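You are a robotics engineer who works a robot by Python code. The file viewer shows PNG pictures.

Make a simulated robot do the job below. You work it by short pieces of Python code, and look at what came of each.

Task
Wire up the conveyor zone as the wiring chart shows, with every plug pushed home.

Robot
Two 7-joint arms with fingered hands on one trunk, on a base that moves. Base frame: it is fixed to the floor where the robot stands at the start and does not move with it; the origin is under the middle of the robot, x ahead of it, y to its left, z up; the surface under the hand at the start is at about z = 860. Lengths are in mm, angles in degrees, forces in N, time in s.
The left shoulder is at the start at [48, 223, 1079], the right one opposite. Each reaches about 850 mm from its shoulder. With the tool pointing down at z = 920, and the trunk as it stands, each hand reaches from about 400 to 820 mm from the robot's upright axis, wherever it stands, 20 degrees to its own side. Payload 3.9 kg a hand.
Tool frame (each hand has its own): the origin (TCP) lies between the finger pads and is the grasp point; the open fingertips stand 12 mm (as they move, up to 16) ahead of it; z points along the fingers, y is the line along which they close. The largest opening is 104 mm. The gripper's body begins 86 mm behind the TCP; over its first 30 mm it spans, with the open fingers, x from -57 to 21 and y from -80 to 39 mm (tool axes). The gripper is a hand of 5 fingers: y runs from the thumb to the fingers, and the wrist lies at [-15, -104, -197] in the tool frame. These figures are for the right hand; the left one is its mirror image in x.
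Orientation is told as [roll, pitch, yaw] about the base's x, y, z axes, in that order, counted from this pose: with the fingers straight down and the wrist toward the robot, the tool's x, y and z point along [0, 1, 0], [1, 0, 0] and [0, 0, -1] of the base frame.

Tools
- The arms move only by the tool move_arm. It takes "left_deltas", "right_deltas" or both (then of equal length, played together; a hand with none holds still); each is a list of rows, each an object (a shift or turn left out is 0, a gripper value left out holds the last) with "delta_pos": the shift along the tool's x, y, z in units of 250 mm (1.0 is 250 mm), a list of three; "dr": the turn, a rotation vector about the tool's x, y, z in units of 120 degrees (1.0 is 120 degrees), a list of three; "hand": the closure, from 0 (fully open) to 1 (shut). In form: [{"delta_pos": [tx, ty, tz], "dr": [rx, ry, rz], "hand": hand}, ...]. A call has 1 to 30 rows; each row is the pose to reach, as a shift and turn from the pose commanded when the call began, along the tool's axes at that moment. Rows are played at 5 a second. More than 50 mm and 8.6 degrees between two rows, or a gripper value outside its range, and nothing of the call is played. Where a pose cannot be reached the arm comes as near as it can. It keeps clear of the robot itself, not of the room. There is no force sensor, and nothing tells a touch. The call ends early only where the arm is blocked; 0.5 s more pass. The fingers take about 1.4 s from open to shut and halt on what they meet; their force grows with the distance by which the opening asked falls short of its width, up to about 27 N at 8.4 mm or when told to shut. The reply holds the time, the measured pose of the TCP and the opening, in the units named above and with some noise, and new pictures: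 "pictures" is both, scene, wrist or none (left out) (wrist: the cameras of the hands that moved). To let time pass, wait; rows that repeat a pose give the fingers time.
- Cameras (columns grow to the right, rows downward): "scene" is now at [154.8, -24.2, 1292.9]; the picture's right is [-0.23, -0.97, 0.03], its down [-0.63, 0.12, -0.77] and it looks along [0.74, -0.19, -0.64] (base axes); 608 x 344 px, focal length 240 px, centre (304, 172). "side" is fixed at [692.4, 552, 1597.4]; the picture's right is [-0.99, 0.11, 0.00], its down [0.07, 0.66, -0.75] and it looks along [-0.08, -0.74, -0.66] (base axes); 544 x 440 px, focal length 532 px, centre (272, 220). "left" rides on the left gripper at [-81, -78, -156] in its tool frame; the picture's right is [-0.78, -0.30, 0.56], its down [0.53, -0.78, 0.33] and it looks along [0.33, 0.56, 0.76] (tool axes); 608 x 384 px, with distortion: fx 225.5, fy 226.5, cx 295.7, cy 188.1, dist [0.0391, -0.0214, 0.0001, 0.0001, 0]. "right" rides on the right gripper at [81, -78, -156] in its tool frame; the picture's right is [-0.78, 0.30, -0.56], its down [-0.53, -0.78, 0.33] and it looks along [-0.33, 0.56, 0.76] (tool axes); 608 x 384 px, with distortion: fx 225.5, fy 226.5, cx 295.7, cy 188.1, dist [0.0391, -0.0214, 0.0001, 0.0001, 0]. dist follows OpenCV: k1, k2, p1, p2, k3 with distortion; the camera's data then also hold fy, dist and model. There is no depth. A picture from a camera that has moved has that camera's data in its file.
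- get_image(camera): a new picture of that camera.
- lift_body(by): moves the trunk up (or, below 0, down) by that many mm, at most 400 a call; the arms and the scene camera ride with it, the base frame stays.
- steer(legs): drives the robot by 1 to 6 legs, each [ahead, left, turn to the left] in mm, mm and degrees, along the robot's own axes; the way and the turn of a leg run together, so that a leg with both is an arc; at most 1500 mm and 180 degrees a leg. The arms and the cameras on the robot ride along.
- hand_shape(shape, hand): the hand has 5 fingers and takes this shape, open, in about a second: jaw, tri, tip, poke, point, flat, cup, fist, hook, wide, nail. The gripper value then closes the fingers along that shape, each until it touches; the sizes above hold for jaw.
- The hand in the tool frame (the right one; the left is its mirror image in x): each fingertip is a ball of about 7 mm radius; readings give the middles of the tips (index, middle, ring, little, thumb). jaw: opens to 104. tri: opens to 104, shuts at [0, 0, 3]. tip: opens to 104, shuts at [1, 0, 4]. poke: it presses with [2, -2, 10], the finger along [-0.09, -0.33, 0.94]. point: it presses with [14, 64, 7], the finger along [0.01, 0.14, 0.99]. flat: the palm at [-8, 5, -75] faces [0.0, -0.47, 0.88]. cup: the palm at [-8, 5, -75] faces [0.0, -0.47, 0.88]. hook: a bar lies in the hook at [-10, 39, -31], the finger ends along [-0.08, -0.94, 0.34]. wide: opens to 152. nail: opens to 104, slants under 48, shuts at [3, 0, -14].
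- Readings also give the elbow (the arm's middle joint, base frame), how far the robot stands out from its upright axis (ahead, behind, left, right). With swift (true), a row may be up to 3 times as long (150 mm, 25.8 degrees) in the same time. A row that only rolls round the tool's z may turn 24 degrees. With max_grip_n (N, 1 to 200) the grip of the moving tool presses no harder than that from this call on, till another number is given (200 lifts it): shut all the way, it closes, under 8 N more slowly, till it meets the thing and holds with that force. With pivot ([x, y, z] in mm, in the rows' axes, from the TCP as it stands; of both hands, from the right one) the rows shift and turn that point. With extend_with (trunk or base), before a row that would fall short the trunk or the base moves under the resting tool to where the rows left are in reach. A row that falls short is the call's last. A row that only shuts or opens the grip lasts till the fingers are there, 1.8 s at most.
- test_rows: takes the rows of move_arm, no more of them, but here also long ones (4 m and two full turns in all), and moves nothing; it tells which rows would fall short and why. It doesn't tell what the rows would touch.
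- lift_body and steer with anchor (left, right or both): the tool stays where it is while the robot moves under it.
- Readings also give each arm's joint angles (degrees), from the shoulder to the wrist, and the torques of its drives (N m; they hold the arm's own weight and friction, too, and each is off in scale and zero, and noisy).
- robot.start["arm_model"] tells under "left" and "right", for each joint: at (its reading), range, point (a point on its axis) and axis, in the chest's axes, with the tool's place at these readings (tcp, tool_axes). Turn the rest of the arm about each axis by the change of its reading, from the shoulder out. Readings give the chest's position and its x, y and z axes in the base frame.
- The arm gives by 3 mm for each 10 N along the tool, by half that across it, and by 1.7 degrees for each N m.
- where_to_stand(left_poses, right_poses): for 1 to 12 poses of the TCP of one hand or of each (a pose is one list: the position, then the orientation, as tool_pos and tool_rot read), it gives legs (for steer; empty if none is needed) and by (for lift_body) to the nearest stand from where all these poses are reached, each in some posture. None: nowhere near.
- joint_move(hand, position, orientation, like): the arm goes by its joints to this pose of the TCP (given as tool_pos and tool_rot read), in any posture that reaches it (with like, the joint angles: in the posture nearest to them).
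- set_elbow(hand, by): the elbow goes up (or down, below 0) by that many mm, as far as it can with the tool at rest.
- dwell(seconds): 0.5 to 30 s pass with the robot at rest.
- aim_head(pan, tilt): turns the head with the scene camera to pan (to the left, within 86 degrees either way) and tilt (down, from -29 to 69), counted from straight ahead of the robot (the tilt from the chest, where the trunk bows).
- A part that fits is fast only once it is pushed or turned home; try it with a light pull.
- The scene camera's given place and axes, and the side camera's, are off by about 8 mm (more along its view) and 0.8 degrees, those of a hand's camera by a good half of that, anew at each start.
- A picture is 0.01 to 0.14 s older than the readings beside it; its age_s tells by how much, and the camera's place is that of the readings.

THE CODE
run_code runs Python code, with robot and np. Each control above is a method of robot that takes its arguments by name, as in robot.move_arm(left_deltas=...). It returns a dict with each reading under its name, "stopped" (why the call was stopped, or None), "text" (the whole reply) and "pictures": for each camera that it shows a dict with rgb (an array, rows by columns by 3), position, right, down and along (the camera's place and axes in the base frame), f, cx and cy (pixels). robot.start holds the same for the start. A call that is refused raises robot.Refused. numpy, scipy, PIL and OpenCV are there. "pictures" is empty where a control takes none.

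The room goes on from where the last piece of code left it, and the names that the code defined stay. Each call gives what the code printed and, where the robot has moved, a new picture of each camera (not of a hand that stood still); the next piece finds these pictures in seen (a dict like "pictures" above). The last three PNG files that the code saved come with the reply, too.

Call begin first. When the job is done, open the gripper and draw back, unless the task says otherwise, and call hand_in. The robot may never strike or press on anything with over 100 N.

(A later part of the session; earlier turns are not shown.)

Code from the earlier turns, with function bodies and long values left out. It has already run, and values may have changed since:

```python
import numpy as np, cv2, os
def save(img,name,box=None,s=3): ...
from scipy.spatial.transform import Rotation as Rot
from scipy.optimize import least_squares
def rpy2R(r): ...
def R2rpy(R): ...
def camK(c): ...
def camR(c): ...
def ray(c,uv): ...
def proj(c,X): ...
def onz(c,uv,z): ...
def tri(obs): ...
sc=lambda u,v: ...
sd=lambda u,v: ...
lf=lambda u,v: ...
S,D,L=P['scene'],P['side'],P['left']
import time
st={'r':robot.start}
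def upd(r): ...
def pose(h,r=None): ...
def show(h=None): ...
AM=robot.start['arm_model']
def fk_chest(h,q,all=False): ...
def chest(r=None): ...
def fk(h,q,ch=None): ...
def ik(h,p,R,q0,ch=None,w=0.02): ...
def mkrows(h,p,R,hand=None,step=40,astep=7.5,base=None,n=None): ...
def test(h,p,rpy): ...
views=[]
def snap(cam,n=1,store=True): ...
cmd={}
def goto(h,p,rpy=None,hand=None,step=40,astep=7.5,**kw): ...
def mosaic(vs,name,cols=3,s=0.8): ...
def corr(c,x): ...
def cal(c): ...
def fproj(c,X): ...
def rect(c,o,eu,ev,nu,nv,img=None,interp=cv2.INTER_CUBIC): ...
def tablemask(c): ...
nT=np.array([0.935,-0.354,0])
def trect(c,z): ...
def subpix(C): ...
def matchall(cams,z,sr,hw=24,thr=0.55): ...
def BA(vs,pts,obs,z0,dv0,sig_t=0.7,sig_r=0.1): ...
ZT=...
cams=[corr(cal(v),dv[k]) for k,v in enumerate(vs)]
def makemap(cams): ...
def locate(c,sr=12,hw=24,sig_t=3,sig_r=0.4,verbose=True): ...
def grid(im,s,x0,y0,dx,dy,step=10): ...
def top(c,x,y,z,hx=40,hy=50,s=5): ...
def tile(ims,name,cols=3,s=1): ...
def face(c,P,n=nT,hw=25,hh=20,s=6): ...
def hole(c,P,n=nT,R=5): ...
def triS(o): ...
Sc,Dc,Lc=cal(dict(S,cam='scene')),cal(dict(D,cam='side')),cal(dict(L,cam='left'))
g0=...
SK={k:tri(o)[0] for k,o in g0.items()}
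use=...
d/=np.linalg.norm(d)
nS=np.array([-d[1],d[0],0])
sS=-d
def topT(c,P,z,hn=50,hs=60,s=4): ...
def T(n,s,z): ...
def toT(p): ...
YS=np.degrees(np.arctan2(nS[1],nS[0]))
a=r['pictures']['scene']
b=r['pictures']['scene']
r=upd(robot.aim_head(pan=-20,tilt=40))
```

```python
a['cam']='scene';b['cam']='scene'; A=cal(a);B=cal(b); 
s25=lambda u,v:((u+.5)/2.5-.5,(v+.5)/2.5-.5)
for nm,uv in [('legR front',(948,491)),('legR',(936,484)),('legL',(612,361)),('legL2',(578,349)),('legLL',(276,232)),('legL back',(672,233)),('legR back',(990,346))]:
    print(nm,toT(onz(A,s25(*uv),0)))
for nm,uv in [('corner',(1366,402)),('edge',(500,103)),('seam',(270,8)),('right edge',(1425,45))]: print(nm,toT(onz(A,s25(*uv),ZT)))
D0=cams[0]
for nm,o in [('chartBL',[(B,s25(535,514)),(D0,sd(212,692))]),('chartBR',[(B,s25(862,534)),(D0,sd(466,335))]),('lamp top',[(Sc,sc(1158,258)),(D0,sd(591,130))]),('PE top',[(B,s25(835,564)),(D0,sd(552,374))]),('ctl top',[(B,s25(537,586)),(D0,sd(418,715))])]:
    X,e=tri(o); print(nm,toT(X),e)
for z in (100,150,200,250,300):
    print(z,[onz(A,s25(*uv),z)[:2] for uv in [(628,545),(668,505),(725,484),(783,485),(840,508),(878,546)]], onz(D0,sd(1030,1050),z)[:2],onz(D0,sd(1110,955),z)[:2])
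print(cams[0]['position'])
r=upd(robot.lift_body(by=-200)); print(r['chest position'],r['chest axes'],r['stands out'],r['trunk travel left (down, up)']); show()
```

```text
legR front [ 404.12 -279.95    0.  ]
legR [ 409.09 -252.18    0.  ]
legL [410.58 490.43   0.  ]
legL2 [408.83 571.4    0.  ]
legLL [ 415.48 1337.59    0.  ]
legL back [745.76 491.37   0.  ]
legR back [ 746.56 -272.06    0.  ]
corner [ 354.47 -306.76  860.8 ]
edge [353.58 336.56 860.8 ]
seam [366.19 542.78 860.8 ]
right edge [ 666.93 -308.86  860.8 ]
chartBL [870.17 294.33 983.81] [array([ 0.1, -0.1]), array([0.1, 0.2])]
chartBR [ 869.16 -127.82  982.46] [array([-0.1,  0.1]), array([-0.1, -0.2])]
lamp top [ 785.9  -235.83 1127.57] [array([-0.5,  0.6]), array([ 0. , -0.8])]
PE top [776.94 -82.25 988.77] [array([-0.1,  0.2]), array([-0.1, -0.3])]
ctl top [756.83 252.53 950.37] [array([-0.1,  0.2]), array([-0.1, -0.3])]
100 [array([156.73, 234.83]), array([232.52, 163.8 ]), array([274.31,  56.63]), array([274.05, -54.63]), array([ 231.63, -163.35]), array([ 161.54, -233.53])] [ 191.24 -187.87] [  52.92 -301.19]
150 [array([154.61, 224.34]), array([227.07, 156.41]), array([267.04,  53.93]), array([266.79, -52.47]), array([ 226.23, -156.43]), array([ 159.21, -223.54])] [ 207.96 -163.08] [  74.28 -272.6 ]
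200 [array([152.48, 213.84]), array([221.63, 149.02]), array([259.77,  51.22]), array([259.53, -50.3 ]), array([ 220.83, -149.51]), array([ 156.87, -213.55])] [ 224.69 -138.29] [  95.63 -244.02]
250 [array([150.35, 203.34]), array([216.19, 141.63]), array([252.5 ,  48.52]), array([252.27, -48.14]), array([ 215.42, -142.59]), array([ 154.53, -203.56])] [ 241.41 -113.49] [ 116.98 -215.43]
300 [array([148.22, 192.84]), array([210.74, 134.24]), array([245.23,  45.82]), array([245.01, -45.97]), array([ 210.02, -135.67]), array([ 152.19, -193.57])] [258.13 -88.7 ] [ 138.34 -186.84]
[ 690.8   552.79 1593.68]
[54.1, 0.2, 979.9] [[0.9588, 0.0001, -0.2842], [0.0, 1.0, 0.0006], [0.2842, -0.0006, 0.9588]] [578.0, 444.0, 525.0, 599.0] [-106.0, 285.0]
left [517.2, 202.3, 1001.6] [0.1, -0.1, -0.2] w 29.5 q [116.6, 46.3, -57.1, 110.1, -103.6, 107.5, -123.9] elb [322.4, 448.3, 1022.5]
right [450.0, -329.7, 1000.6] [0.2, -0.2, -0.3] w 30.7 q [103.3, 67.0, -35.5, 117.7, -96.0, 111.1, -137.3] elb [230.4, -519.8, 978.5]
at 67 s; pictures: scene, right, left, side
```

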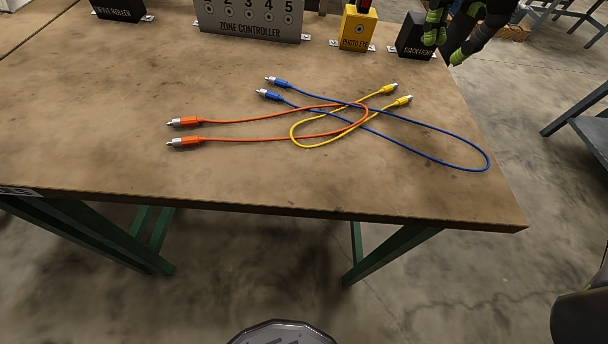

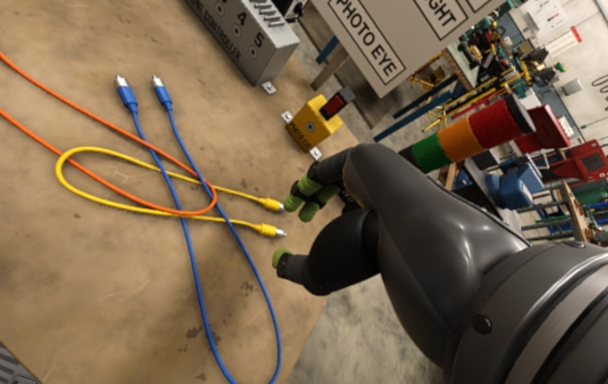

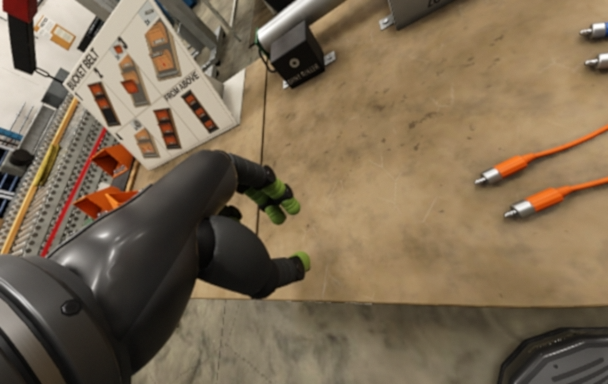

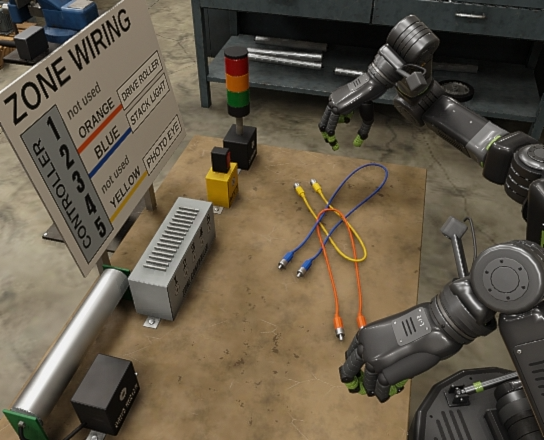

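```python
r=upd(robot.lift_body(by=100)); cmd.clear()
def chestat(n,s,hd,z):
    x=np.interp(z,[980,1088,1191],[52.4,6,-22.7]); pit=np.interp(z,[980,1088,1191],[16.5,7.5,1.7])
    Rz=Rot.from_euler('z',YS+hd,degrees=True).as_matrix()
    return T(n,s,0)+Rz@np.array([x,0,z]),Rz@Rot.from_euler('y',pit,degrees=True).as_matrix()
def Rgrip(h,dirdeg): return rpy2R([0,0,dirdeg-90 if h=='right' else dirdeg+90])
qn={'right':[110,40,-85,90,-110,100,-90],'left':[110,40,-85,90,-110,100,-90]}
def margin(h,p,R,ch):
    q,e=ik(h,p,R,qn[h],ch,w=0.01); rg=np.array(AM[h]['range'])
    return q,e,np.min(np.minimum(q-rg[:,0],rg[:,1]-q))
jobs={'Y1':('left',[535,-350,871],-79,'s5'),'Y2':('left',[496,-360,871],-79,'pe'),'B2':('right',[556,-124,871],55,'s3'),'B1':('right',[588,-148,871],55,'sl'),'O1':('right',[521,15,871],88,'s2'),'O2':('right',[481,16,871],88,'dr')}
t0=time.time()
for nm,(h,pp,dd,sk) in jobs.items():
    sg=1 if h=='right' else -1; out=[]
    for n in (125,):
      for ds in (150,250,350):
        for hd in (0,-15,-30):
          for z in (1088,1150):
            s=SK[sk]@sS+sg*ds; ch=chestat(n,s,sg*hd,z)
            q1,e1,m1=margin(h,SK[sk]-nS*22+[0,0,3],Rgrip(h,YS),ch); 
            if e1>1: continue
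            q2,e2,m2=margin(h,np.array(pp,float),Rgrip(h,dd),ch)
            out.append((min(m1,m2) if e2<1 else -1,m1,round(s),sg*hd,z,q1.round(0),q2.round(0),round(e2)))
    out.sort(key=lambda x:(-x[0],-x[1])); print(nm)
    for o in out[:5]: print('  ',np.round(o[:2],1),*o[2:])
print(time.time()-t0)
```

```text
Y1
   [18.5 18.5] -285 15 1150 [  92.   -3.  -97.   20. -121.   92.  -80.] [  89.   14.  -99.   94. -132.   87.  -78.] 0
   [14. 14.] -285 15 1088 [ 101.    4.  -95.   37. -120.  101.  -76.] [  99.   15.  -94.  100. -126.   93.  -79.] 0
   [13. 13.] -285 0 1150 [  93.   30.  -96.   59. -120.  102.  -63.] [  89.   33.  -99.  108. -133.   93.  -70.] 0
   [9.7 9.7] -185 15 1088 [ 101.   -7.  -94.   33. -119.  105.  -70.] [  99.   -1.  -94.   90. -124.   97.  -74.] 0
   [7.9 7.9] -185 0 1150 [  92.   19.  -95.   57. -118.  107.  -56.] [  89.   16.  -98.   98. -130.   97.  -65.] 0
Y2
   [19.1 19.1] -435 15 1150 [  92.   -3.  -97.   21. -121.   92.  -80.] [  89.   36.  -99.  107. -134.   81.  -86.] 0
   [13.9 13.9] -435 15 1088 [ 102.    5.  -95.   37. -120.  101.  -76.] [  98.   38.  -94.  112. -128.   88.  -88.] 0
   [13. 13.] -435 0 1150 [  93.   30.  -96.   59. -120.  102.  -63.] [  89.   57. -100.  120. -136.   85.  -79.] 0
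   [9.6 9.6] -335 15 1088 [ 101.   -7.  -94.   33. -119.  105.  -70.] [  98.   22.  -94.  109. -126.   95.  -77.] 0
   [7.9 7.9] -335 0 1150 [  92.   19.  -95.   57. -118.  107.  -56.] [  89.   39.  -99.  117. -134.   94.  -68.] 0
B2
   [19.4 19.4] 495 -15 1150 [  92.   -3.  -96.   21. -121.   92.  -80.] [  89.   61.  -99.  104. -126.   54. -123.] 0
   [14. 14.] 495 -15 1088 [ 101.    5.  -95.   38. -120.  101.  -76.] [  97.   64.  -93.  110. -120.   63. -127.] 0
   [13.2 13.2] 495 0 1150 [  93.   30.  -96.   59. -120.  102.  -63.] [  91.   85. -103.  116. -130.   54. -119.] 0
   [9.6 9.6] 395 -15 1088 [ 101.   -6.  -94.   34. -118.  105.  -70.] [  97.   53.  -93.  118. -126.   73. -109.] 0
   [8.1 8.1] 395 0 1150 [  92.   20.  -95.   57. -118.  107.  -56.] [  90.   73. -102.  125. -137.   67. -101.] 0
B1
   [20. 20.] 121 -15 1150 [  92.   -2.  -96.   22. -121.   92.  -80.] [  89.    7.  -99.   97. -133.   83.  -84.] 0
   [13.9 13.9] 121 -15 1088 [ 101.    5.  -95.   38. -120.  101.  -76.] [  99.    8.  -94.  102. -127.   89.  -85.] 0
   [13.2 13.2] 121 0 1150 [  93.   31.  -96.   59. -120.  102.  -63.] [  89.   24.  -99.  109. -134.   89.  -76.] 0
   [9.5 9.5] 21 -15 1088 [ 101.   -6.  -94.   34. -118.  105.  -70.] [  99.   -9.  -94.   88. -125.   90.  -82.] 0
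   [8. 8.] 21 0 1150 [  92.   20.  -95.   57. -118.  107.  -56.] [  89.    7.  -99.   96. -131.   91.  -73.] 0
O1
   [18. 19.] 535 -15 1150 [  92.   -3.  -96.   21. -121.   92.  -80.] [  89.   70. -100.  121. -115.   43. -154.] 0
   [14.1 14.1] 535 -15 1088 [ 101.    5.  -95.   37. -120.  101.  -76.] [  96.   74.  -92.  126. -106.   53. -157.] 0
   [13.2 13.3] 535 0 1150 [  93.   30.  -96.   59. -120.  102.  -63.] [  91.   95. -105.  131. -119.   42. -152.] 0
   [9.7 9.7] 435 -15 1088 [ 101.   -6.  -94.   34. -119.  105.  -70.] [  96.   60.  -92.  134. -119.   61. -132.] 0
   [6.8 6.8] 435 -15 1150 [  91.  -16.  -96.   12. -121.   95.  -77.] [  89.   57. -101.  128. -130.   53. -129.] 0
O2
   [3.  8.1] 675 0 1150 [  92.   19.  -95.   57. -118.  107.  -56.] [   3.  122.  -49.  113. -161.  -13. -104.] 0
   [3.  5.6] 575 0 1150 [  92.    5.  -94.   46. -117.  109.  -52.] [  77.  106.  -94.  130. -107.   35. -169.] 0
   [3.  5.9] 775 0 1088 [ 102.   34.  -93.   66. -119.  109.  -64.] [   6.  128.  -56.   95. -161.  -37. -101.] 0
   [ 3.  13.3] 775 0 1150 [  93.   30.  -96.   59. -120.  102.  -64.] [  -4.  119.  -50.   91. -161.  -31. -105.] 0
   [3. 3.] 675 0 1088 [ 104.   22.  -97.   64. -112.  112.  -55.] [  12.  133.  -53.  116. -161.  -21.  -99.] 0
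11.782942056655884
at 68 s; pictures: scene, right, left, side
```

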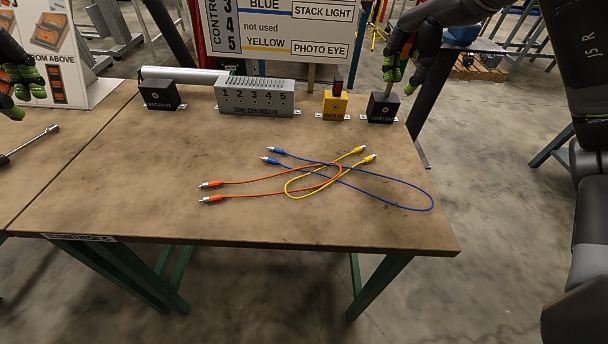

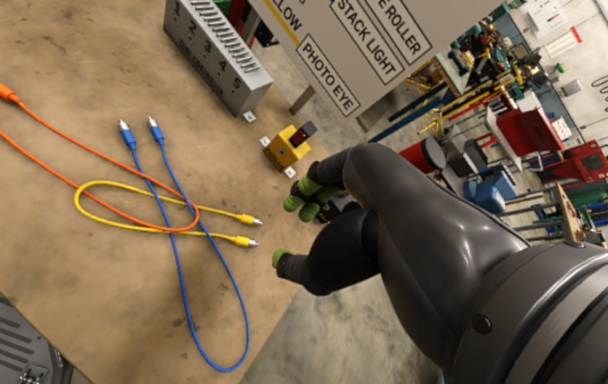

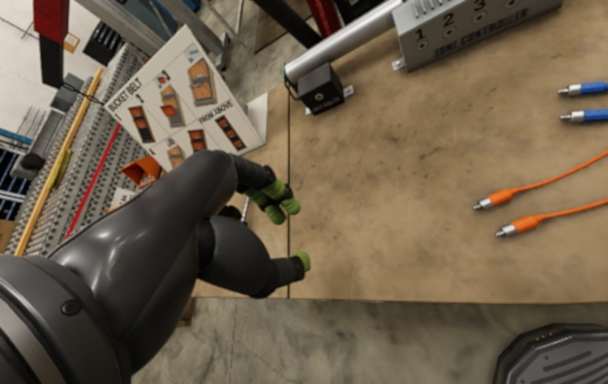

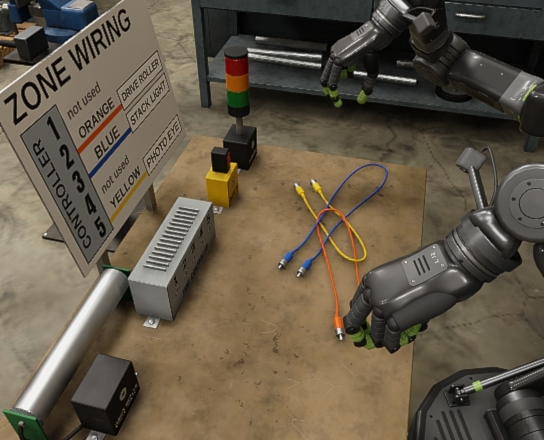

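```python
def basepose():
    x,y,h=st['r']['robot x, y, heading']; return np.array([x,y,0.]),h
def drive(n,s,hd=0,**kw):
    p,h=basepose(); tgt=T(n,s,0); dh=YS+hd-h
    d=Rot.from_euler('z',-h,degrees=True).apply(tgt-p)
    if abs(dh)>3:   # turn on the spot first
        r=upd(robot.steer(legs=[[0,0,float(dh)]],**kw)); cmd.clear()
        p,h=basepose(); d=Rot.from_euler('z',-h,degrees=True).apply(tgt-p)
    r=upd(robot.steer(legs=[[float(d[0]),float(d[1]),0]],**kw)); cmd.clear()
    p,h=basepose(); print('base',toT(p),h-YS); return r
r=upd(robot.lift_body(by=60)); cmd.clear()
drive(60,-360); 
r=upd(robot.aim_head(pan=25,tilt=45))
show(); print(r['chest position'],r['stands out'])
for cam in ('left','scene'): locate(snap(cam,2))
```

```text
base [  59.79 -355.14    0.  ] -0.4920250140152689
left [489.2, -350.2, 1158.9] [0.2, -0.2, -21.1] w 29.5 q [103.8, 43.5, -64.6, 99.1, -108.2, 98.7, -130.4] elb [340.6, -44.9, 1201.6]
right [235.1, -823.9, 1158.9] [0.3, -0.1, -21.0] w 30.7 q [89.7, 62.2, -42.4, 108.8, -104.0, 104.9, -142.6] elb [-70.2, -898.3, 1148.7]
[-80.1, -351.2, 1148.0] [580.0, 387.0, 512.0, 585.0]
locate left 151 med 0.1 rot [ 0.01 -0.1  -0.07] t [ 1.64  0.26 -1.04]
locate scene 347 med 0.06 rot [-0.01 -0.03  0.01] t [-0.1  -0.01 -0.18]
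at 76 s; pictures: scene, right, left, side
```

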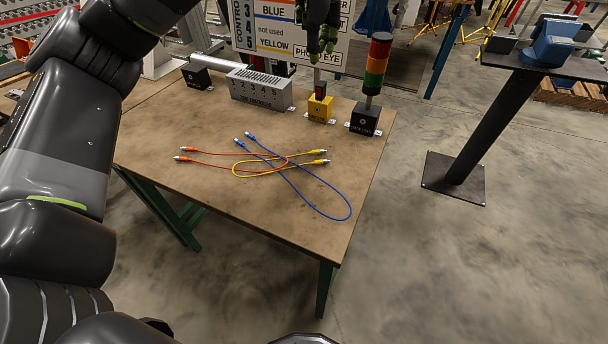

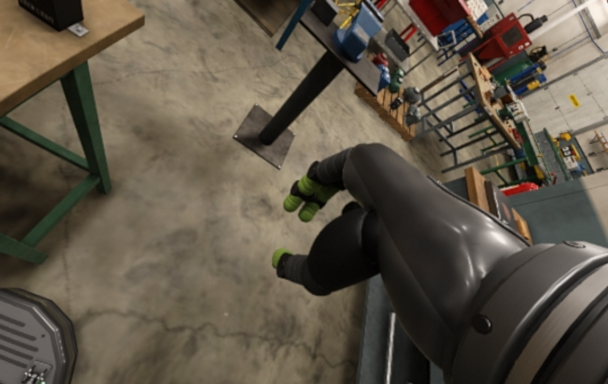

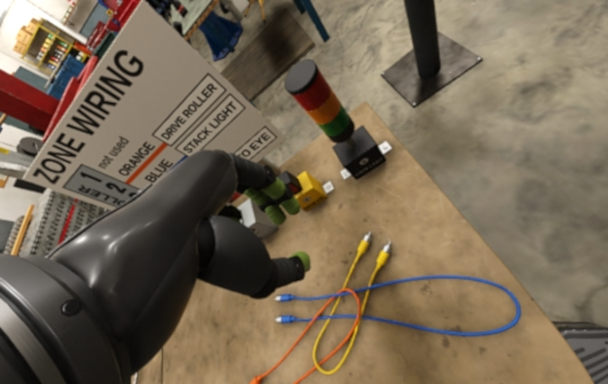

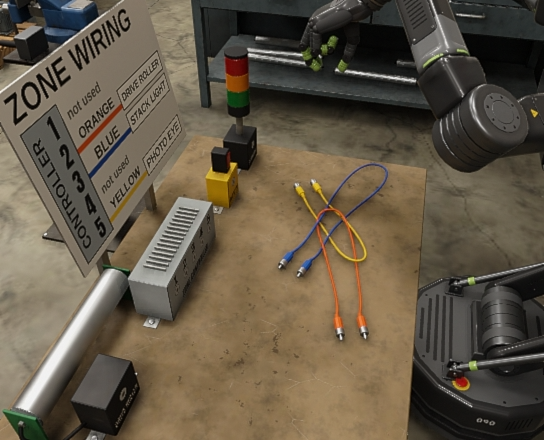

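```python
drive(115,-358)
def dirv(yaw,pit=0): return np.array([np.cos(np.radians(yaw))*np.cos(np.radians(pit)),np.sin(np.radians(yaw))*np.cos(np.radians(pit)),np.sin(np.radians(pit))])
# plug model: F = centre of collar front, d = direction of the pin
SEG=[(9,0,1.75,1.75),(0,-11,6.6,6.6),(-11,-33,7,7),(-33,-43,4.2,2.6)]
def circ(C,d,r,n=32):
    a=np.cross(d,[0,0,1.]);a/=np.linalg.norm(a);b=np.cross(d,a);t=np.linspace(0,2*np.pi,n,endpoint=False)
    return C+r*(np.cos(t)[:,None]*a+np.sin(t)[:,None]*b)
def crop(c,X,half=32,size=440,plug=None,marks=(),sock=None,gain=1.0,gam=1.0):
    dist=np.linalg.norm(np.array(X)-c['position']); al=(np.array(X)-c['position'])/dist
    rt=np.cross(al,[0,0,1.]); rt/=np.linalg.norm(rt); dn=np.cross(al,rt); s=size/2/half
    im=rect(c,np.array(X)-rt*half-dn*half,rt/s,dn/s,size,size,interp=cv2.INTER_LANCZOS4)
    im=np.ascontiguousarray(np.clip(255*gain*(im/255.)**gam,0,255).astype(np.uint8))
    def pr(Pn):
        v=np.atleast_2d(Pn)-c['position']; k=dist/(v@al); return np.stack([(v@rt*k+half)*s,(v@dn*k+half)*s],-1)
    def dots(q,col):
        for x,y in q: cv2.circle(im,(int(x*16),int(y*16)),12,col,-1,cv2.LINE_AA,4)
    if plug is not None:
        F,d=plug
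        for a,b,r1,r2 in SEG[:3]:
            h=cv2.convexHull(np.vstack([pr(circ(F+a*d,d,r1)),pr(circ(F+b*d,d,r2))]).astype(np.float32))
            cv2.polylines(im,[(h*16).astype(np.int32)],True,(255,0,255),1,cv2.LINE_AA,4)
    if sock is not None:
        dots(pr(circ(sock,nS,9,40)),(0,255,255)); dots(pr(circ(sock,nS,3,14)),(0,255,255))
    for m in marks:
        x,y=pr(m)[0]; cv2.drawMarker(im,(int(round(x)),int(round(y))),(0,255,0),cv2.MARKER_CROSS,9,1)
    cv2.putText(im,'%s %d'%(c['cam'],dist),(4,14),0,0.45,(255,255,255),1); cv2.line(im,(10,size-10),(int(10+5*s),size-10),(255,255,255),2)
    return im
def pcol(rgb,col):
    f=rgb.astype(np.float32)+8; R,G,B=f[...,0],f[...,1],f[...,2]
    if col=='y': return np.clip(((np.minimum(R,G*1.25)-B)/(R+G+B)-0.20)/0.22,0,1)
    if col=='o': return np.clip(((R-G)/(R+G+B)-0.10)/0.24,0,1)
    if col=='b': return np.clip(((B-R)/(R+G+B)+0.15)/0.48,0,1)
def fitplug(cs,F,yaw,col,free_z=False):
    # fit the coloured body + relief to soft colour masks, plug lying on the table
    F=np.array(F,float); data=[]
    for c in cs:
        uv=fproj(c,F-24*dirv(yaw)); rad=int(c['f']/np.linalg.norm(F-c['position'])*26)+4
        x0,y0=int(uv[0])-rad,int(uv[1])-rad
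        if x0<0 or y0<0 or x0+2*rad>c['rgb'].shape[1] or y0+2*rad>c['rgb'].shape[0]: continue
        data.append((c,x0,y0,rad,pcol(c['rgb'][y0:y0+2*rad,x0:x0+2*rad],col)))
    def rend(c,x0,y0,rad,F,d):
        k=8; im=np.zeros((2*rad*k,2*rad*k),np.uint8)
        for (a,b,r1,r2),val in [((-43,-60,2.2,2.2),255),(SEG[3],255),(SEG[2],255)]+[(SEG[1],0)]:
            if val==0 and (c['position']-F)@d<-11: continue
            q=np.vstack([fproj(c,circ(F+a*d,d,r1)),fproj(c,circ(F+b*d,d,r2))]); q=((q-[x0,y0]+.5)*k-.5)
            cv2.fillConvexPoly(im,(cv2.convexHull(q.astype(np.float32))*16).astype(np.int32),val,cv2.LINE_AA,4)
        return cv2.GaussianBlur(cv2.resize(im.astype(np.float32)/255,(2*rad,2*rad),interpolation=cv2.INTER_AREA),(0,0),0.9)
    def f(x):
        Fn=F+[x[0],x[1],x[3] if free_z else 0]; d=dirv(yaw+x[2],x[4] if free_z else 0)
        return np.concatenate([(rend(c,x0,y0,rad,Fn,d)-m).ravel() for c,x0,y0,rad,m in data])
    x=np.zeros(5 if free_z else 3)
    for it in range(12):
        r0=f(x); J=np.array([(f(x+e*.4)-f(x-e*.4))/.8 for e in np.eye(len(x))]).T
        dx=-np.linalg.solve(J.T@J+1e-2*np.eye(len(x)),J.T@r0); x+=dx
        if np.abs(dx).max()<0.02: break
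    if free_z: return F+[x[0],x[1],x[3]],yaw+x[2],x[4]
    return F+[x[0],x[1],0],yaw+x[2]
ZP=ZT+7
F,yw=fitplug([cams[i] for i in (11,13,14,16)],[540,-370,ZP],-79,'y'); print(F,yw)
print(fitplug([cams[i] for i in (11,13,14,16,0)],F,yw,'y',True))
def gp(F,yw,z,d=21): p=F-d*dirv(yw); p[2]=z; return p
goto('left',gp(F,yw,1000),Rgrip('left',yw),hand=0.76)
goto('left',gp(F,yw,930)); upd(robot.dwell(seconds=0.5)); show('left')
cl=locate(snap('left',3))
F2,yw2=fitplug([cl],F,yw,'y'); print(F2,yw2)
tile([crop(c,F-15*dirv(yw),plug=(F,dirv(yw))) for c in (cl,cams[13],cams[14])],'a.png')
```

```text
base [ 114.9  -361.31    0.  ] -0.5920250140152703
[ 538.6  -366.79  867.8 ] -75.55293328583568
(array([ 538.24, -366.9 ,  869.63]), np.float64(-76.69799890826621), np.float64(5.519301113683767))
left [534.5, -347.8, 930.0] [0.2, 0.0, 14.4] w 24.6 q [85.4, 46.0, -83.4, 112.3, -131.7, 99.0, -82.9] elb [389.8, -57.6, 1114.2]
locate left 30 med 0.11 rot [-0.03  0.04  0.12] t [0.29 1.08 0.13]
[ 539.22 -367.47  867.8 ] -74.80558455671786
at 80 s; pictures: scene, right, left, side, a.png
```

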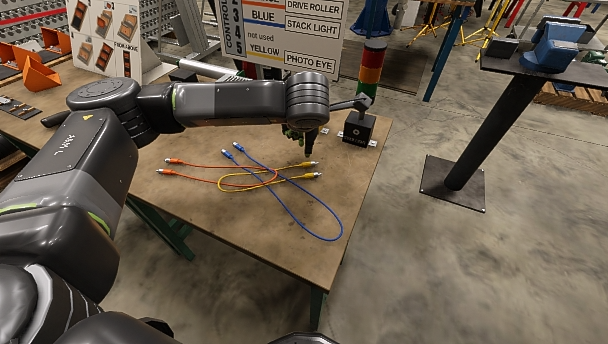

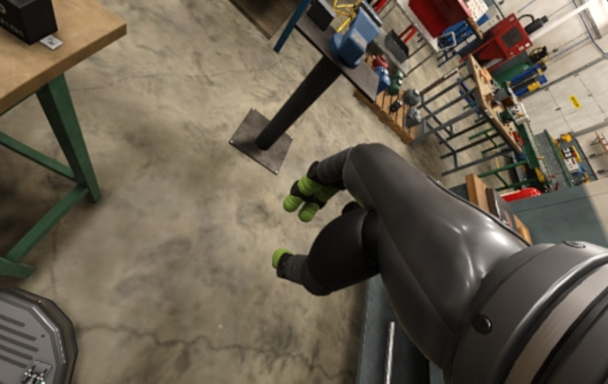

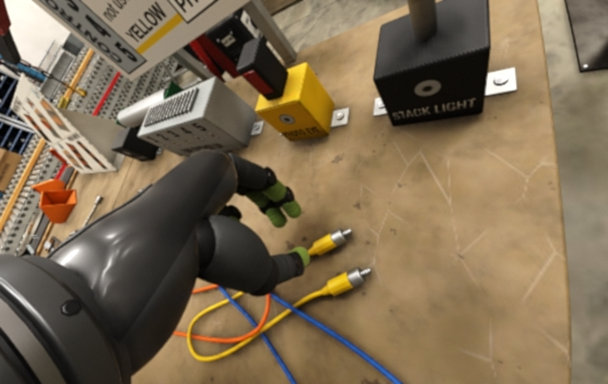

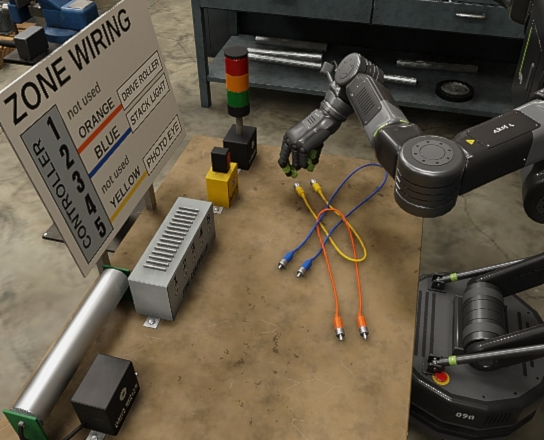

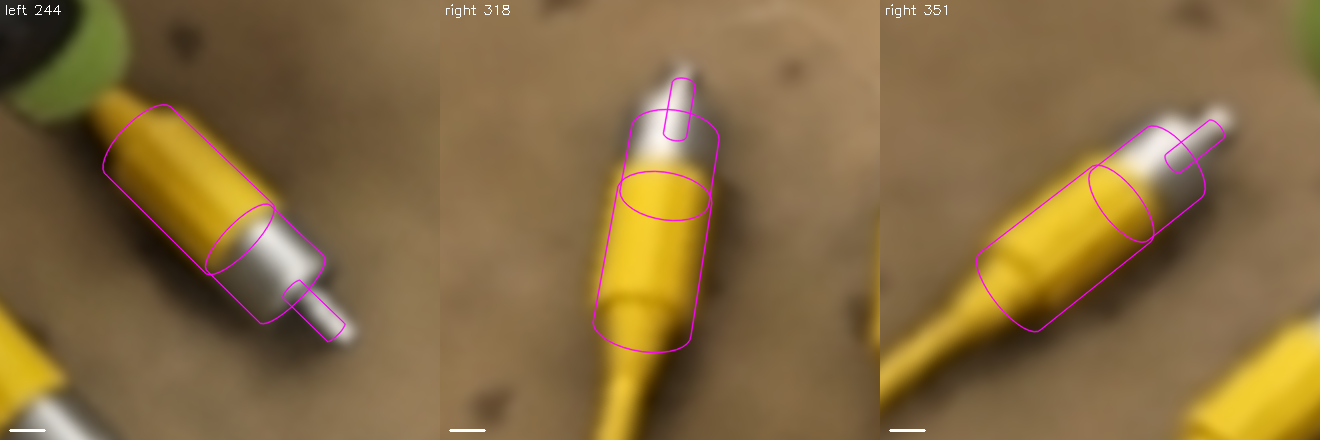

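```python
def handpose(c):
    # true TCP pose from a located hand camera
    h=c['cam']; p,R=pose(h,c['rd']); c0=cal(views[c['id']]); dR=camR(c)@camR(c0).T
    return dR@(p-c0['position'])+c['position'], dR@R
def spheres(h,p,R,pts=None):
    m=1 if h=='right' else -1; out=[]
    for x,y,z,r in [(0,0,-5,16),(0,25,-25,24),(0,-25,-25,20),(-25,15,-60,36),(0,-40,-70,28),(-18,-15,-100,45),(-15,-55,-135,45),(-15,-75,-160,45),(-15,-104,-197,55),(81,-80,-162,30),(45,-75,-150,18)]:
        out.append(np.r_[p+R@np.array([m*x,y,z]),r])
    if pts is not None:
        for a,b,r,n in [(pts[5],pts[3],50,6),(pts[3],pts[1],65,5)]:
            for t in np.linspace(0,1,n): out.append(np.r_[a+(b-a)*t,r])
    return np.array(out)
BOX=[(354,900,-307,1400,820,861),(757,825,38,253,860,952),(757,815,385,465,860,935),(757,805,-117,-52,860,945),(760,795,-97,-70,940,992),(757,822,-266,-194,860,935),(765,810,-255,-207,930,1130),(866,885,-128,295,860,1290),(830,890,220,500,860,930),(720,900,570,950,860,1150)]
def envclear(Sx):
    Q=np.c_[Sx[:,:3]@nS,Sx[:,:3]@sS,Sx[:,2]]; best=[]
    for b in BOX:
        lo=np.array(b[0::2]);hi=np.array(b[1::2]); dd=np.maximum(np.maximum(lo-Q,Q-hi),0); ins=np.minimum(np.min(np.minimum(Q-lo,hi-Q),1),1e9)
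        best.append(np.where(ins>0,-ins,np.linalg.norm(dd,axis=1))-Sx[:,3])
    return np.array(best).min(0)
def armS(h,q): p,R,pts=fk(h,q); return spheres(h,p,R,pts)
def pairclear(A,B): return (np.linalg.norm(A[:,None,:3]-B[None,:,:3],axis=2)-A[:,None,3]-B[None,:,3]).min(1)
def bodyS():
    c,C=chest(); return np.array([np.r_[c+C@np.array(v[:3]),v[3]] for v in [(30,70,0,130),(30,-70,0,130),(20,0,-150,130),(60,0,200,120)]])
def toolcam(h):
    v=[x for x in views if x['cam']==h][0]; p,R=pose(h,v['rd']); c=cal(v); return R.T@(c['position']-p),R.T@camR(c),c
TC={h:toolcam(h) for h in('left','right')}
def camat(h,p,R):
    t,M,c=TC[h]; d={k:c[k] for k in('f','fy','cx','cy','dist','cam')}; d['position']=p+R@t; d['right'],d['down'],d['along']=(R@M).T; return d
def planobs(h,X,vp,others,q0=None,wv=0.1,clr=35,seeds=4):
    rg=np.array(AM[h]['range']); qc=np.array(st['r'][h+'_joint angles']); B=bodyS(); X=np.array(X,float)
    def f(q):
        p,R,pts=fk(h,q); c=camat(h,p,R); xc=(X-c['position'])@camR(c); Sx=spheres(h,p,R,pts)
        ax=np.degrees(np.arctan2(xc[0],xc[2]))*(1 if h=='right' else -1); ay=np.degrees(np.arctan2(xc[1],xc[2]))
        return np.r_[wv*(c['position']-vp),3*max(0,ax+14),3*max(0,-42-ax),3*max(0,abs(ay)-27),np.maximum(0,clr-envclear(Sx)),np.maximum(0,clr+10-pairclear(Sx,others)),np.maximum(0,20-pairclear(Sx[:-3],B)),0.015*(q-qc)]
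    res=[];rs=np.random.RandomState(0)
    for k in range(seeds):
        s=least_squares(f,np.clip((qc if q0 is None else np.array(q0))+(rs.randn(7)*25 if k else 0),rg[:,0]+9,rg[:,1]-9),bounds=(rg[:,0]+8,rg[:,1]-8),max_nfev=60); res.append((s.cost,s.x))
    cost,q=min(res,key=lambda x:x[0]); p,R,pts=fk(h,q); c=camat(h,p,R); Sx=spheres(h,p,R,pts)
    print('obs q',q.round(0),'tcpT',toT(p).round(0),'rpy',R2rpy(R).round(0),'camT',toT(c['position']).round(0),'dist',np.linalg.norm(X-c['position']).round(0),'px',fproj(c,X).round(0),'env',envclear(Sx).min().round(0),'arm',pairclear(Sx,others).min().round(0),'cost',round(cost,1))
    return p,R,q
def pathcheck(h,p,R,n=10,q=None,start=None):
    o='left' if h=='right' else 'right'; O=armS(o,st['r'][o+'_joint angles']); p0,Rc=start or pose(h); q=np.array(st['r'][h+'_joint angles']) if q is None else q; rv=Rot.from_matrix(Rc.T@R).as_rotvec(); out=[]
    for t in np.linspace(0,1,n+1)[1:]:
        q,e=ik(h,p0+(p-p0)*t,Rc@Rot.from_rotvec(rv*t).as_matrix(),q); Sx=armS(h,q); out.append((e,envclear(Sx).min(),pairclear(Sx,O).min()))
    out=np.array(out); print('path ikerr',out[:,0].max().round(1),'env',out[:,1].round(0),'arm',out[:,2].round(0),'q',q.round(0)); return q
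_fit=fitplug
F=F+1.7*dirv(yw); yw=-76.
ql,e=ik('left',gp(F,yw,872),Rgrip('left',yw),st['r']['left_joint angles']); OL=np.vstack([armS('left',ql),armS('left',st['r']['left_joint angles'])])
po,Ro,qo=planobs('right',F,F+np.array([0,0,50])-sS*190-nS*30,OL)
pathcheck('right',po,Ro); print(test('right',po,Ro))
```

```text
obs q [  52.   23.  -72.   76. -101.   33. -141.] tcpT [ 615. -307.  751.] rpy [49. 10. -4.] camT [ 591. -386.  924.] dist 239.0 px [88. 71.] env 35.0 arm 113.0 cost 9.9
path ikerr 0.0 env [386. 365. 311. 256. 203. 152. 104.  63.  28.  35.] arm [316. 309. 273. 237. 204. 176. 153. 141. 140. 154.] q [  44.   19.  -57.   76. -109.   42. -145.]
every row is in reach
right fingertips at the last pose, as now bent (base frame): [[492.0, -495.0, 750.0], [488.0, -506.0, 737.0], [460.0, -559.0, 768.0], [457.0, -571.0, 765.0], [446.0, -497.0, 753.0]]
at 80 s; pictures: scene, side
```

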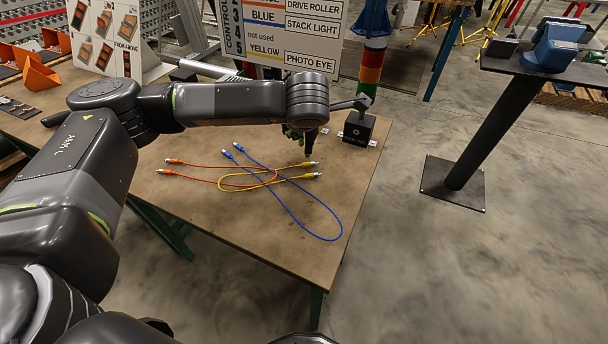

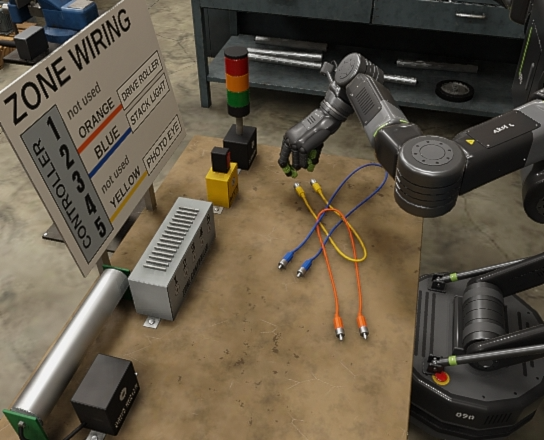

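```python
BOX[0]=(354,900,-307,1400,0,861)
po,Ro,qo=planobs('right',F,F+np.array([0,0,70])-sS*190-nS*30,OL,clr=40)
pathcheck('right',po,Ro); print(test('right',po,Ro))
```

```text
obs q [ 56.  24. -67.  94. -55.  56. -49.] tcpT [ 490. -233.  961.] rpy [-133.   59.  130.] camT [ 614. -378.  941.] dist 233.0 px [89. 71.] env 40.0 arm 50.0 cost 7.5
path ikerr 0.0 env [386. 375. 332. 287. 237. 188. 140.  97.  67.  40.] arm [316. 312. 267. 224. 183. 146. 114.  93.  88.  85.] q [ 50.  21. -59.  94. -63.  62. -45.]
every row is in reach
right fingertips at the last pose, as now bent (base frame): [[378.0, -376.0, 940.0], [362.0, -375.0, 947.0], [346.0, -440.0, 957.0], [334.0, -446.0, 960.0], [385.0, -395.0, 982.0]]
at 80 s; pictures: scene, side
```

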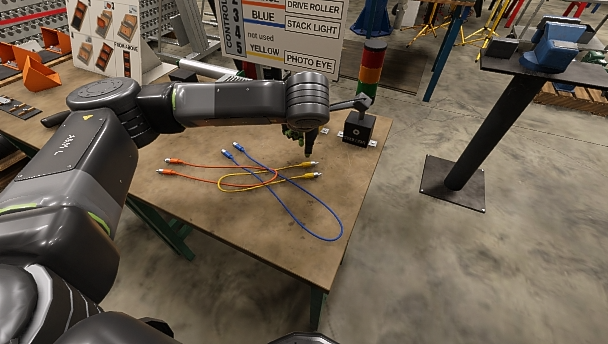

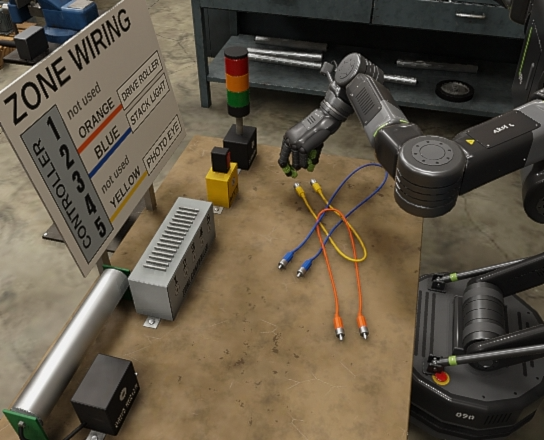

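```python
goto('right',po,Ro)
def rel(h,dp,dR=None,hand=None,step=8,**kw):
    b=cmd.get(h) or pose(h); cmd[h]=b
    return goto(h,b[0]+np.array(dp,float),b[1] if dR is None else dR@b[1],hand=hand,step=step,**kw)
last={}
def meas(h,n=2,verbose=True):
    upd(robot.dwell(seconds=0.5)); c=locate(snap(h,n),sr=8,sig_t=1.5,sig_r=0.2,verbose=verbose); last[h]=c; return handpose(c)
def servo(h,p,R,tol=0.4,its=4,verbose=True):
    for i in range(its):
        pp,RR=meas(h,verbose=verbose); e=p-pp; er=Rot.from_matrix(R@RR.T)
        print('  servo',h,'errT',toT(e),'rot',np.degrees(er.as_rotvec()))
        if (np.abs(e).max()<tol and np.degrees(er.magnitude())<0.5) or i==its-1: break
        if np.linalg.norm(e)>8: print('large error, stop'); break
        rel(h,e,er.as_matrix())
    return pp,RR
goto('left',gp(F,yw,890),Rgrip('left',yw),step=15)
pp,RR=servo('left',gp(F,yw,890),Rgrip('left',yw))
cr=locate(snap('right',3)); cl=last['left']
tipsw=lambda h,pp,RR:[pp+RR@np.array(t) for t in np.array(st['r'][h+'_fingertips'])[[0,1,4]]]
tile([crop(c,F-15*dirv(yw)+[0,0,10],half=45,size=600,plug=(F,dirv(yw)),marks=tipsw('left',pp,RR)) for c in (cl,cr)],'a.png',2)
```

```text
locate left 37 med 0.21 rot [-0.01 -0.12  0.02] t [-0.27  2.08  1.57]
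  servo left errT [-0.09 -1.14 -1.57] rot [-0.07 -0.    0.08]
locate left 37 med 0.13 rot [-0.09 -0.2  -0.01] t [ 0.27 -0.38  1.33]
  servo left errT [-2.22  1.69 -0.66] rot [0.01 0.08 0.11]
locate left 37 med 0.15 rot [ 0.03 -0.1  -0.01] t [-1.44  0.51 -0.32]
  servo left errT [ 3.68 -0.48  2.29] rot [-0.1  -0.02  0.11]
locate left 40 med 0.15 rot [-0.06 -0.06  0.06] t [-0.05  0.99  1.32]
  servo left errT [-0.74 -1.37 -0.46] rot [ 0.43 -0.15 -0.36]
locate right 33 med 0.2 rot [-0.    0.06  0.24] t [-0.43  2.02  0.55]
at 90 s; pictures: scene, right, left, side, a.png
```

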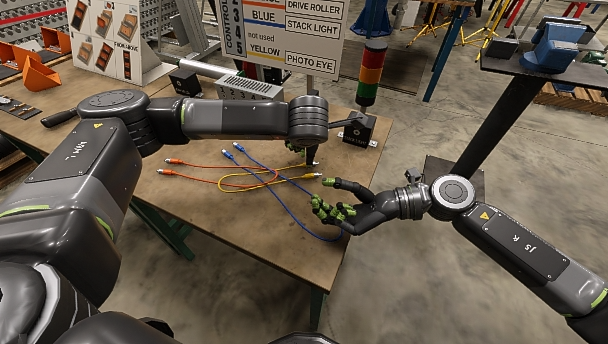

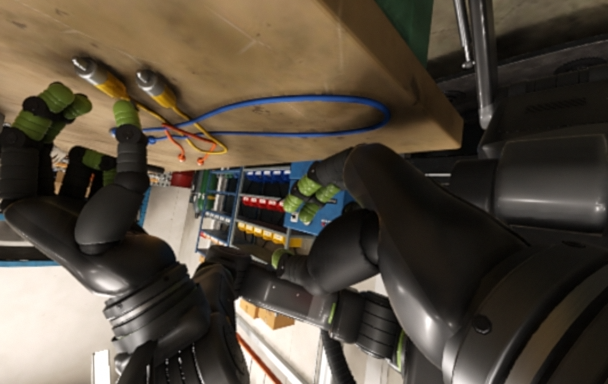

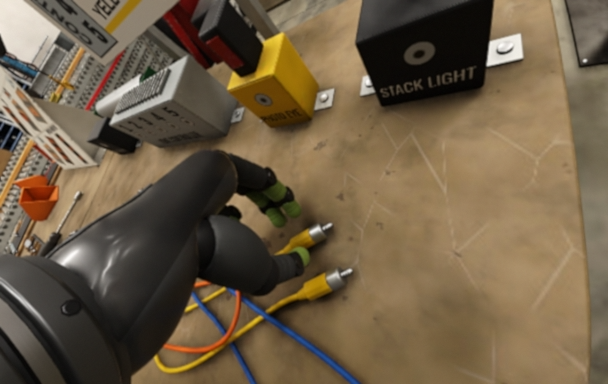

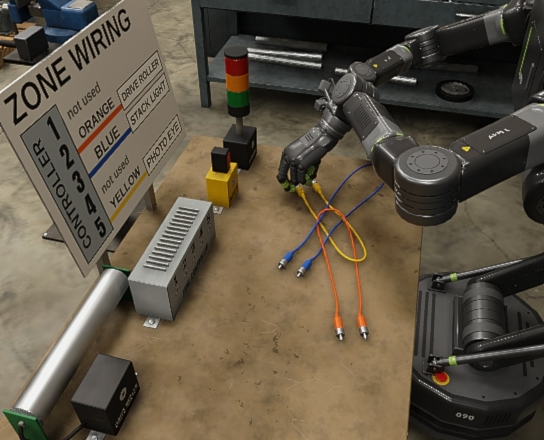

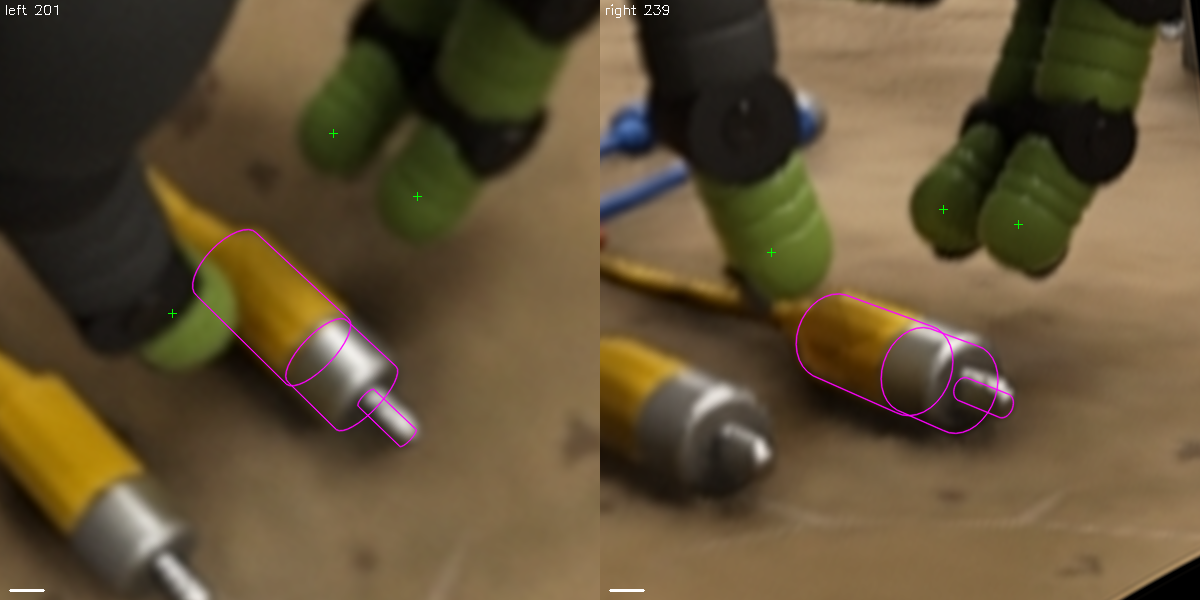

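```python
rel('left',[0,0,8])
def probe(h,dT,rows=1,**kw):
    b=cmd[h]; dp=T(*dT); p=b[0]+dp
    rr=mkrows(h,p,b[1],base=b,n=1)*rows
    r=upd(robot.move_arm(**{h+'_deltas':rr},**kw)); cmd[h]=(p,b[1])
    pp,RR=meas(h,1,False)
    print(dT,'true-cmd',toT(pp-p),'read-cmd',toT(pose(h)[0]-p),'rot',np.degrees(Rot.from_matrix(RR@b[1].T).as_rotvec()),st['r'][h+'_joint angles'],st['r']['chest position'])
for d_ in [(0,0,0)]*3+[(1,0,0)]*4+[(-1,0,0)]*4+[(0,0,1)]*3+[(0,0,-1)]*3: probe('left',d_)
```

```text
(0, 0, 0) true-cmd [ 0.05 -0.76  1.02] read-cmd [ 0.46 -0.82 -0.36] rot [-0.35  0.14 -0.11] [82.3, 45.5, -85.2, 111.0, -134.8, 95.8, -81.3] [-26.9, -373.7, 1148.1]
(0, 0, 0) true-cmd [-0.12 -0.52  0.51] read-cmd [ 0.35 -0.53 -0.76] rot [-0.33  0.12 -0.08] [82.3, 45.5, -85.2, 111.0, -134.9, 95.7, -81.3] [-26.9, -373.6, 1148.1]
(0, 0, 0) true-cmd [-0.03 -0.5   0.72] read-cmd [ 0.45 -0.5  -0.66] rot [-0.33  0.12 -0.08] [82.3, 45.5, -85.2, 111.0, -134.8, 95.7, -81.3] [-26.9, -373.6, 1148.1]
(1, 0, 0) true-cmd [ 1.04 -0.03  1.55] read-cmd [ 1.   -1.52  0.24] rot [-0.31  0.13  0.01] [82.3, 45.4, -85.2, 110.7, -134.9, 95.6, -81.4] [-26.9, -373.6, 1148.1]
(1, 0, 0) true-cmd [ 0.08 -0.01  1.5 ] read-cmd [-0.   -1.52  0.24] rot [-0.3   0.11 -0.  ] [82.3, 45.4, -85.2, 110.7, -134.9, 95.6, -81.4] [-26.9, -373.6, 1148.1]
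(1, 0, 0) true-cmd [0.79 0.39 1.83] read-cmd [ 0.7  -0.36  1.04] rot [-0.26  0.11  0.04] [82.3, 45.3, -85.2, 110.3, -134.8, 95.5, -81.6] [-26.9, -373.6, 1148.1]
(1, 0, 0) true-cmd [3.26 1.76 0.64] read-cmd [ 1.22  1.28 -0.06] rot [-0.33  0.05  0.07] [82.3, 45.3, -85.2, 110.1, -134.9, 95.3, -81.8] [-26.9, -373.6, 1148.1]
(-1, 0, 0) true-cmd [2.2  0.92 0.13] read-cmd [ 1.97  0.54 -0.86] rot [-0.28  0.12 -0.03] [82.3, 45.4, -85.2, 110.3, -134.9, 95.4, -81.6] [-26.9, -373.6, 1148.1]
(-1, 0, 0) true-cmd [1.7  2.08 2.43] read-cmd [1.53 1.82 1.04] rot [-0.29  0.1  -0.05] [82.3, 45.4, -85.2, 110.5, -134.8, 95.5, -81.6] [-26.9, -373.6, 1148.1]
(-1, 0, 0) true-cmd [1.27 2.27 1.68] read-cmd [0.78 1.07 0.74] rot [-0.31  0.11 -0.05] [82.3, 45.5, -85.2, 110.7, -134.9, 95.6, -81.4] [-26.9, -373.6, 1148.1]
(-1, 0, 0) true-cmd [1.07 1.23 1.45] read-cmd [ 1.35  0.8  -0.36] rot [-0.24  0.09 -0.01] [82.2, 45.5, -85.2, 110.9, -134.9, 95.6, -81.3] [-26.9, -373.6, 1148.1]
(0, 0, 1) true-cmd [1.62 1.65 0.18] read-cmd [ 0.89  0.31 -0.26] rot [-0.23  0.01  0.01] [82.3, 45.6, -85.2, 111.1, -134.8, 95.8, -81.3] [-26.9, -373.6, 1148.1]
(0, 0, 1) true-cmd [ 1.72 -0.39 -0.35] read-cmd [ 0.74 -0.71 -0.56] rot [-0.34  0.05  0.07] [82.4, 45.5, -85.1, 111.0, -134.7, 95.9, -81.3] [-26.9, -373.6, 1148.1]
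(0, 0, 1) true-cmd [ 1.27 -0.05 -0.5 ] read-cmd [ 1.06 -1.02 -1.26] rot [-0.28  0.03  0.05] [82.5, 45.6, -85.1, 111.0, -134.6, 95.9, -81.4] [-26.9, -373.6, 1148.1]
(0, 0, -1) true-cmd [1.36 0.11 0.48] read-cmd [ 1.09 -0.79 -0.46] rot [-0.28  0.07  0.03] [82.5, 45.6, -85.1, 111.0, -134.6, 95.9, -81.4] [-26.9, -373.6, 1148.1]
(0, 0, -1) true-cmd [0.44 1.18 0.22] read-cmd [ 0.93  0.21 -0.36] rot [-0.2   0.12 -0.  ] [82.3, 45.6, -85.2, 111.2, -134.8, 95.8, -81.2] [-26.9, -373.6, 1148.1]
(0, 0, -1) true-cmd [0.49 1.34 0.91] read-cmd [0.95 0.44 0.34] rot [-0.21  0.11 -0.  ] [82.3, 45.7, -85.2, 111.2, -134.8, 95.8, -81.3] [-26.9, -373.6, 1148.1]
at 106 s; pictures: scene, left, side
```

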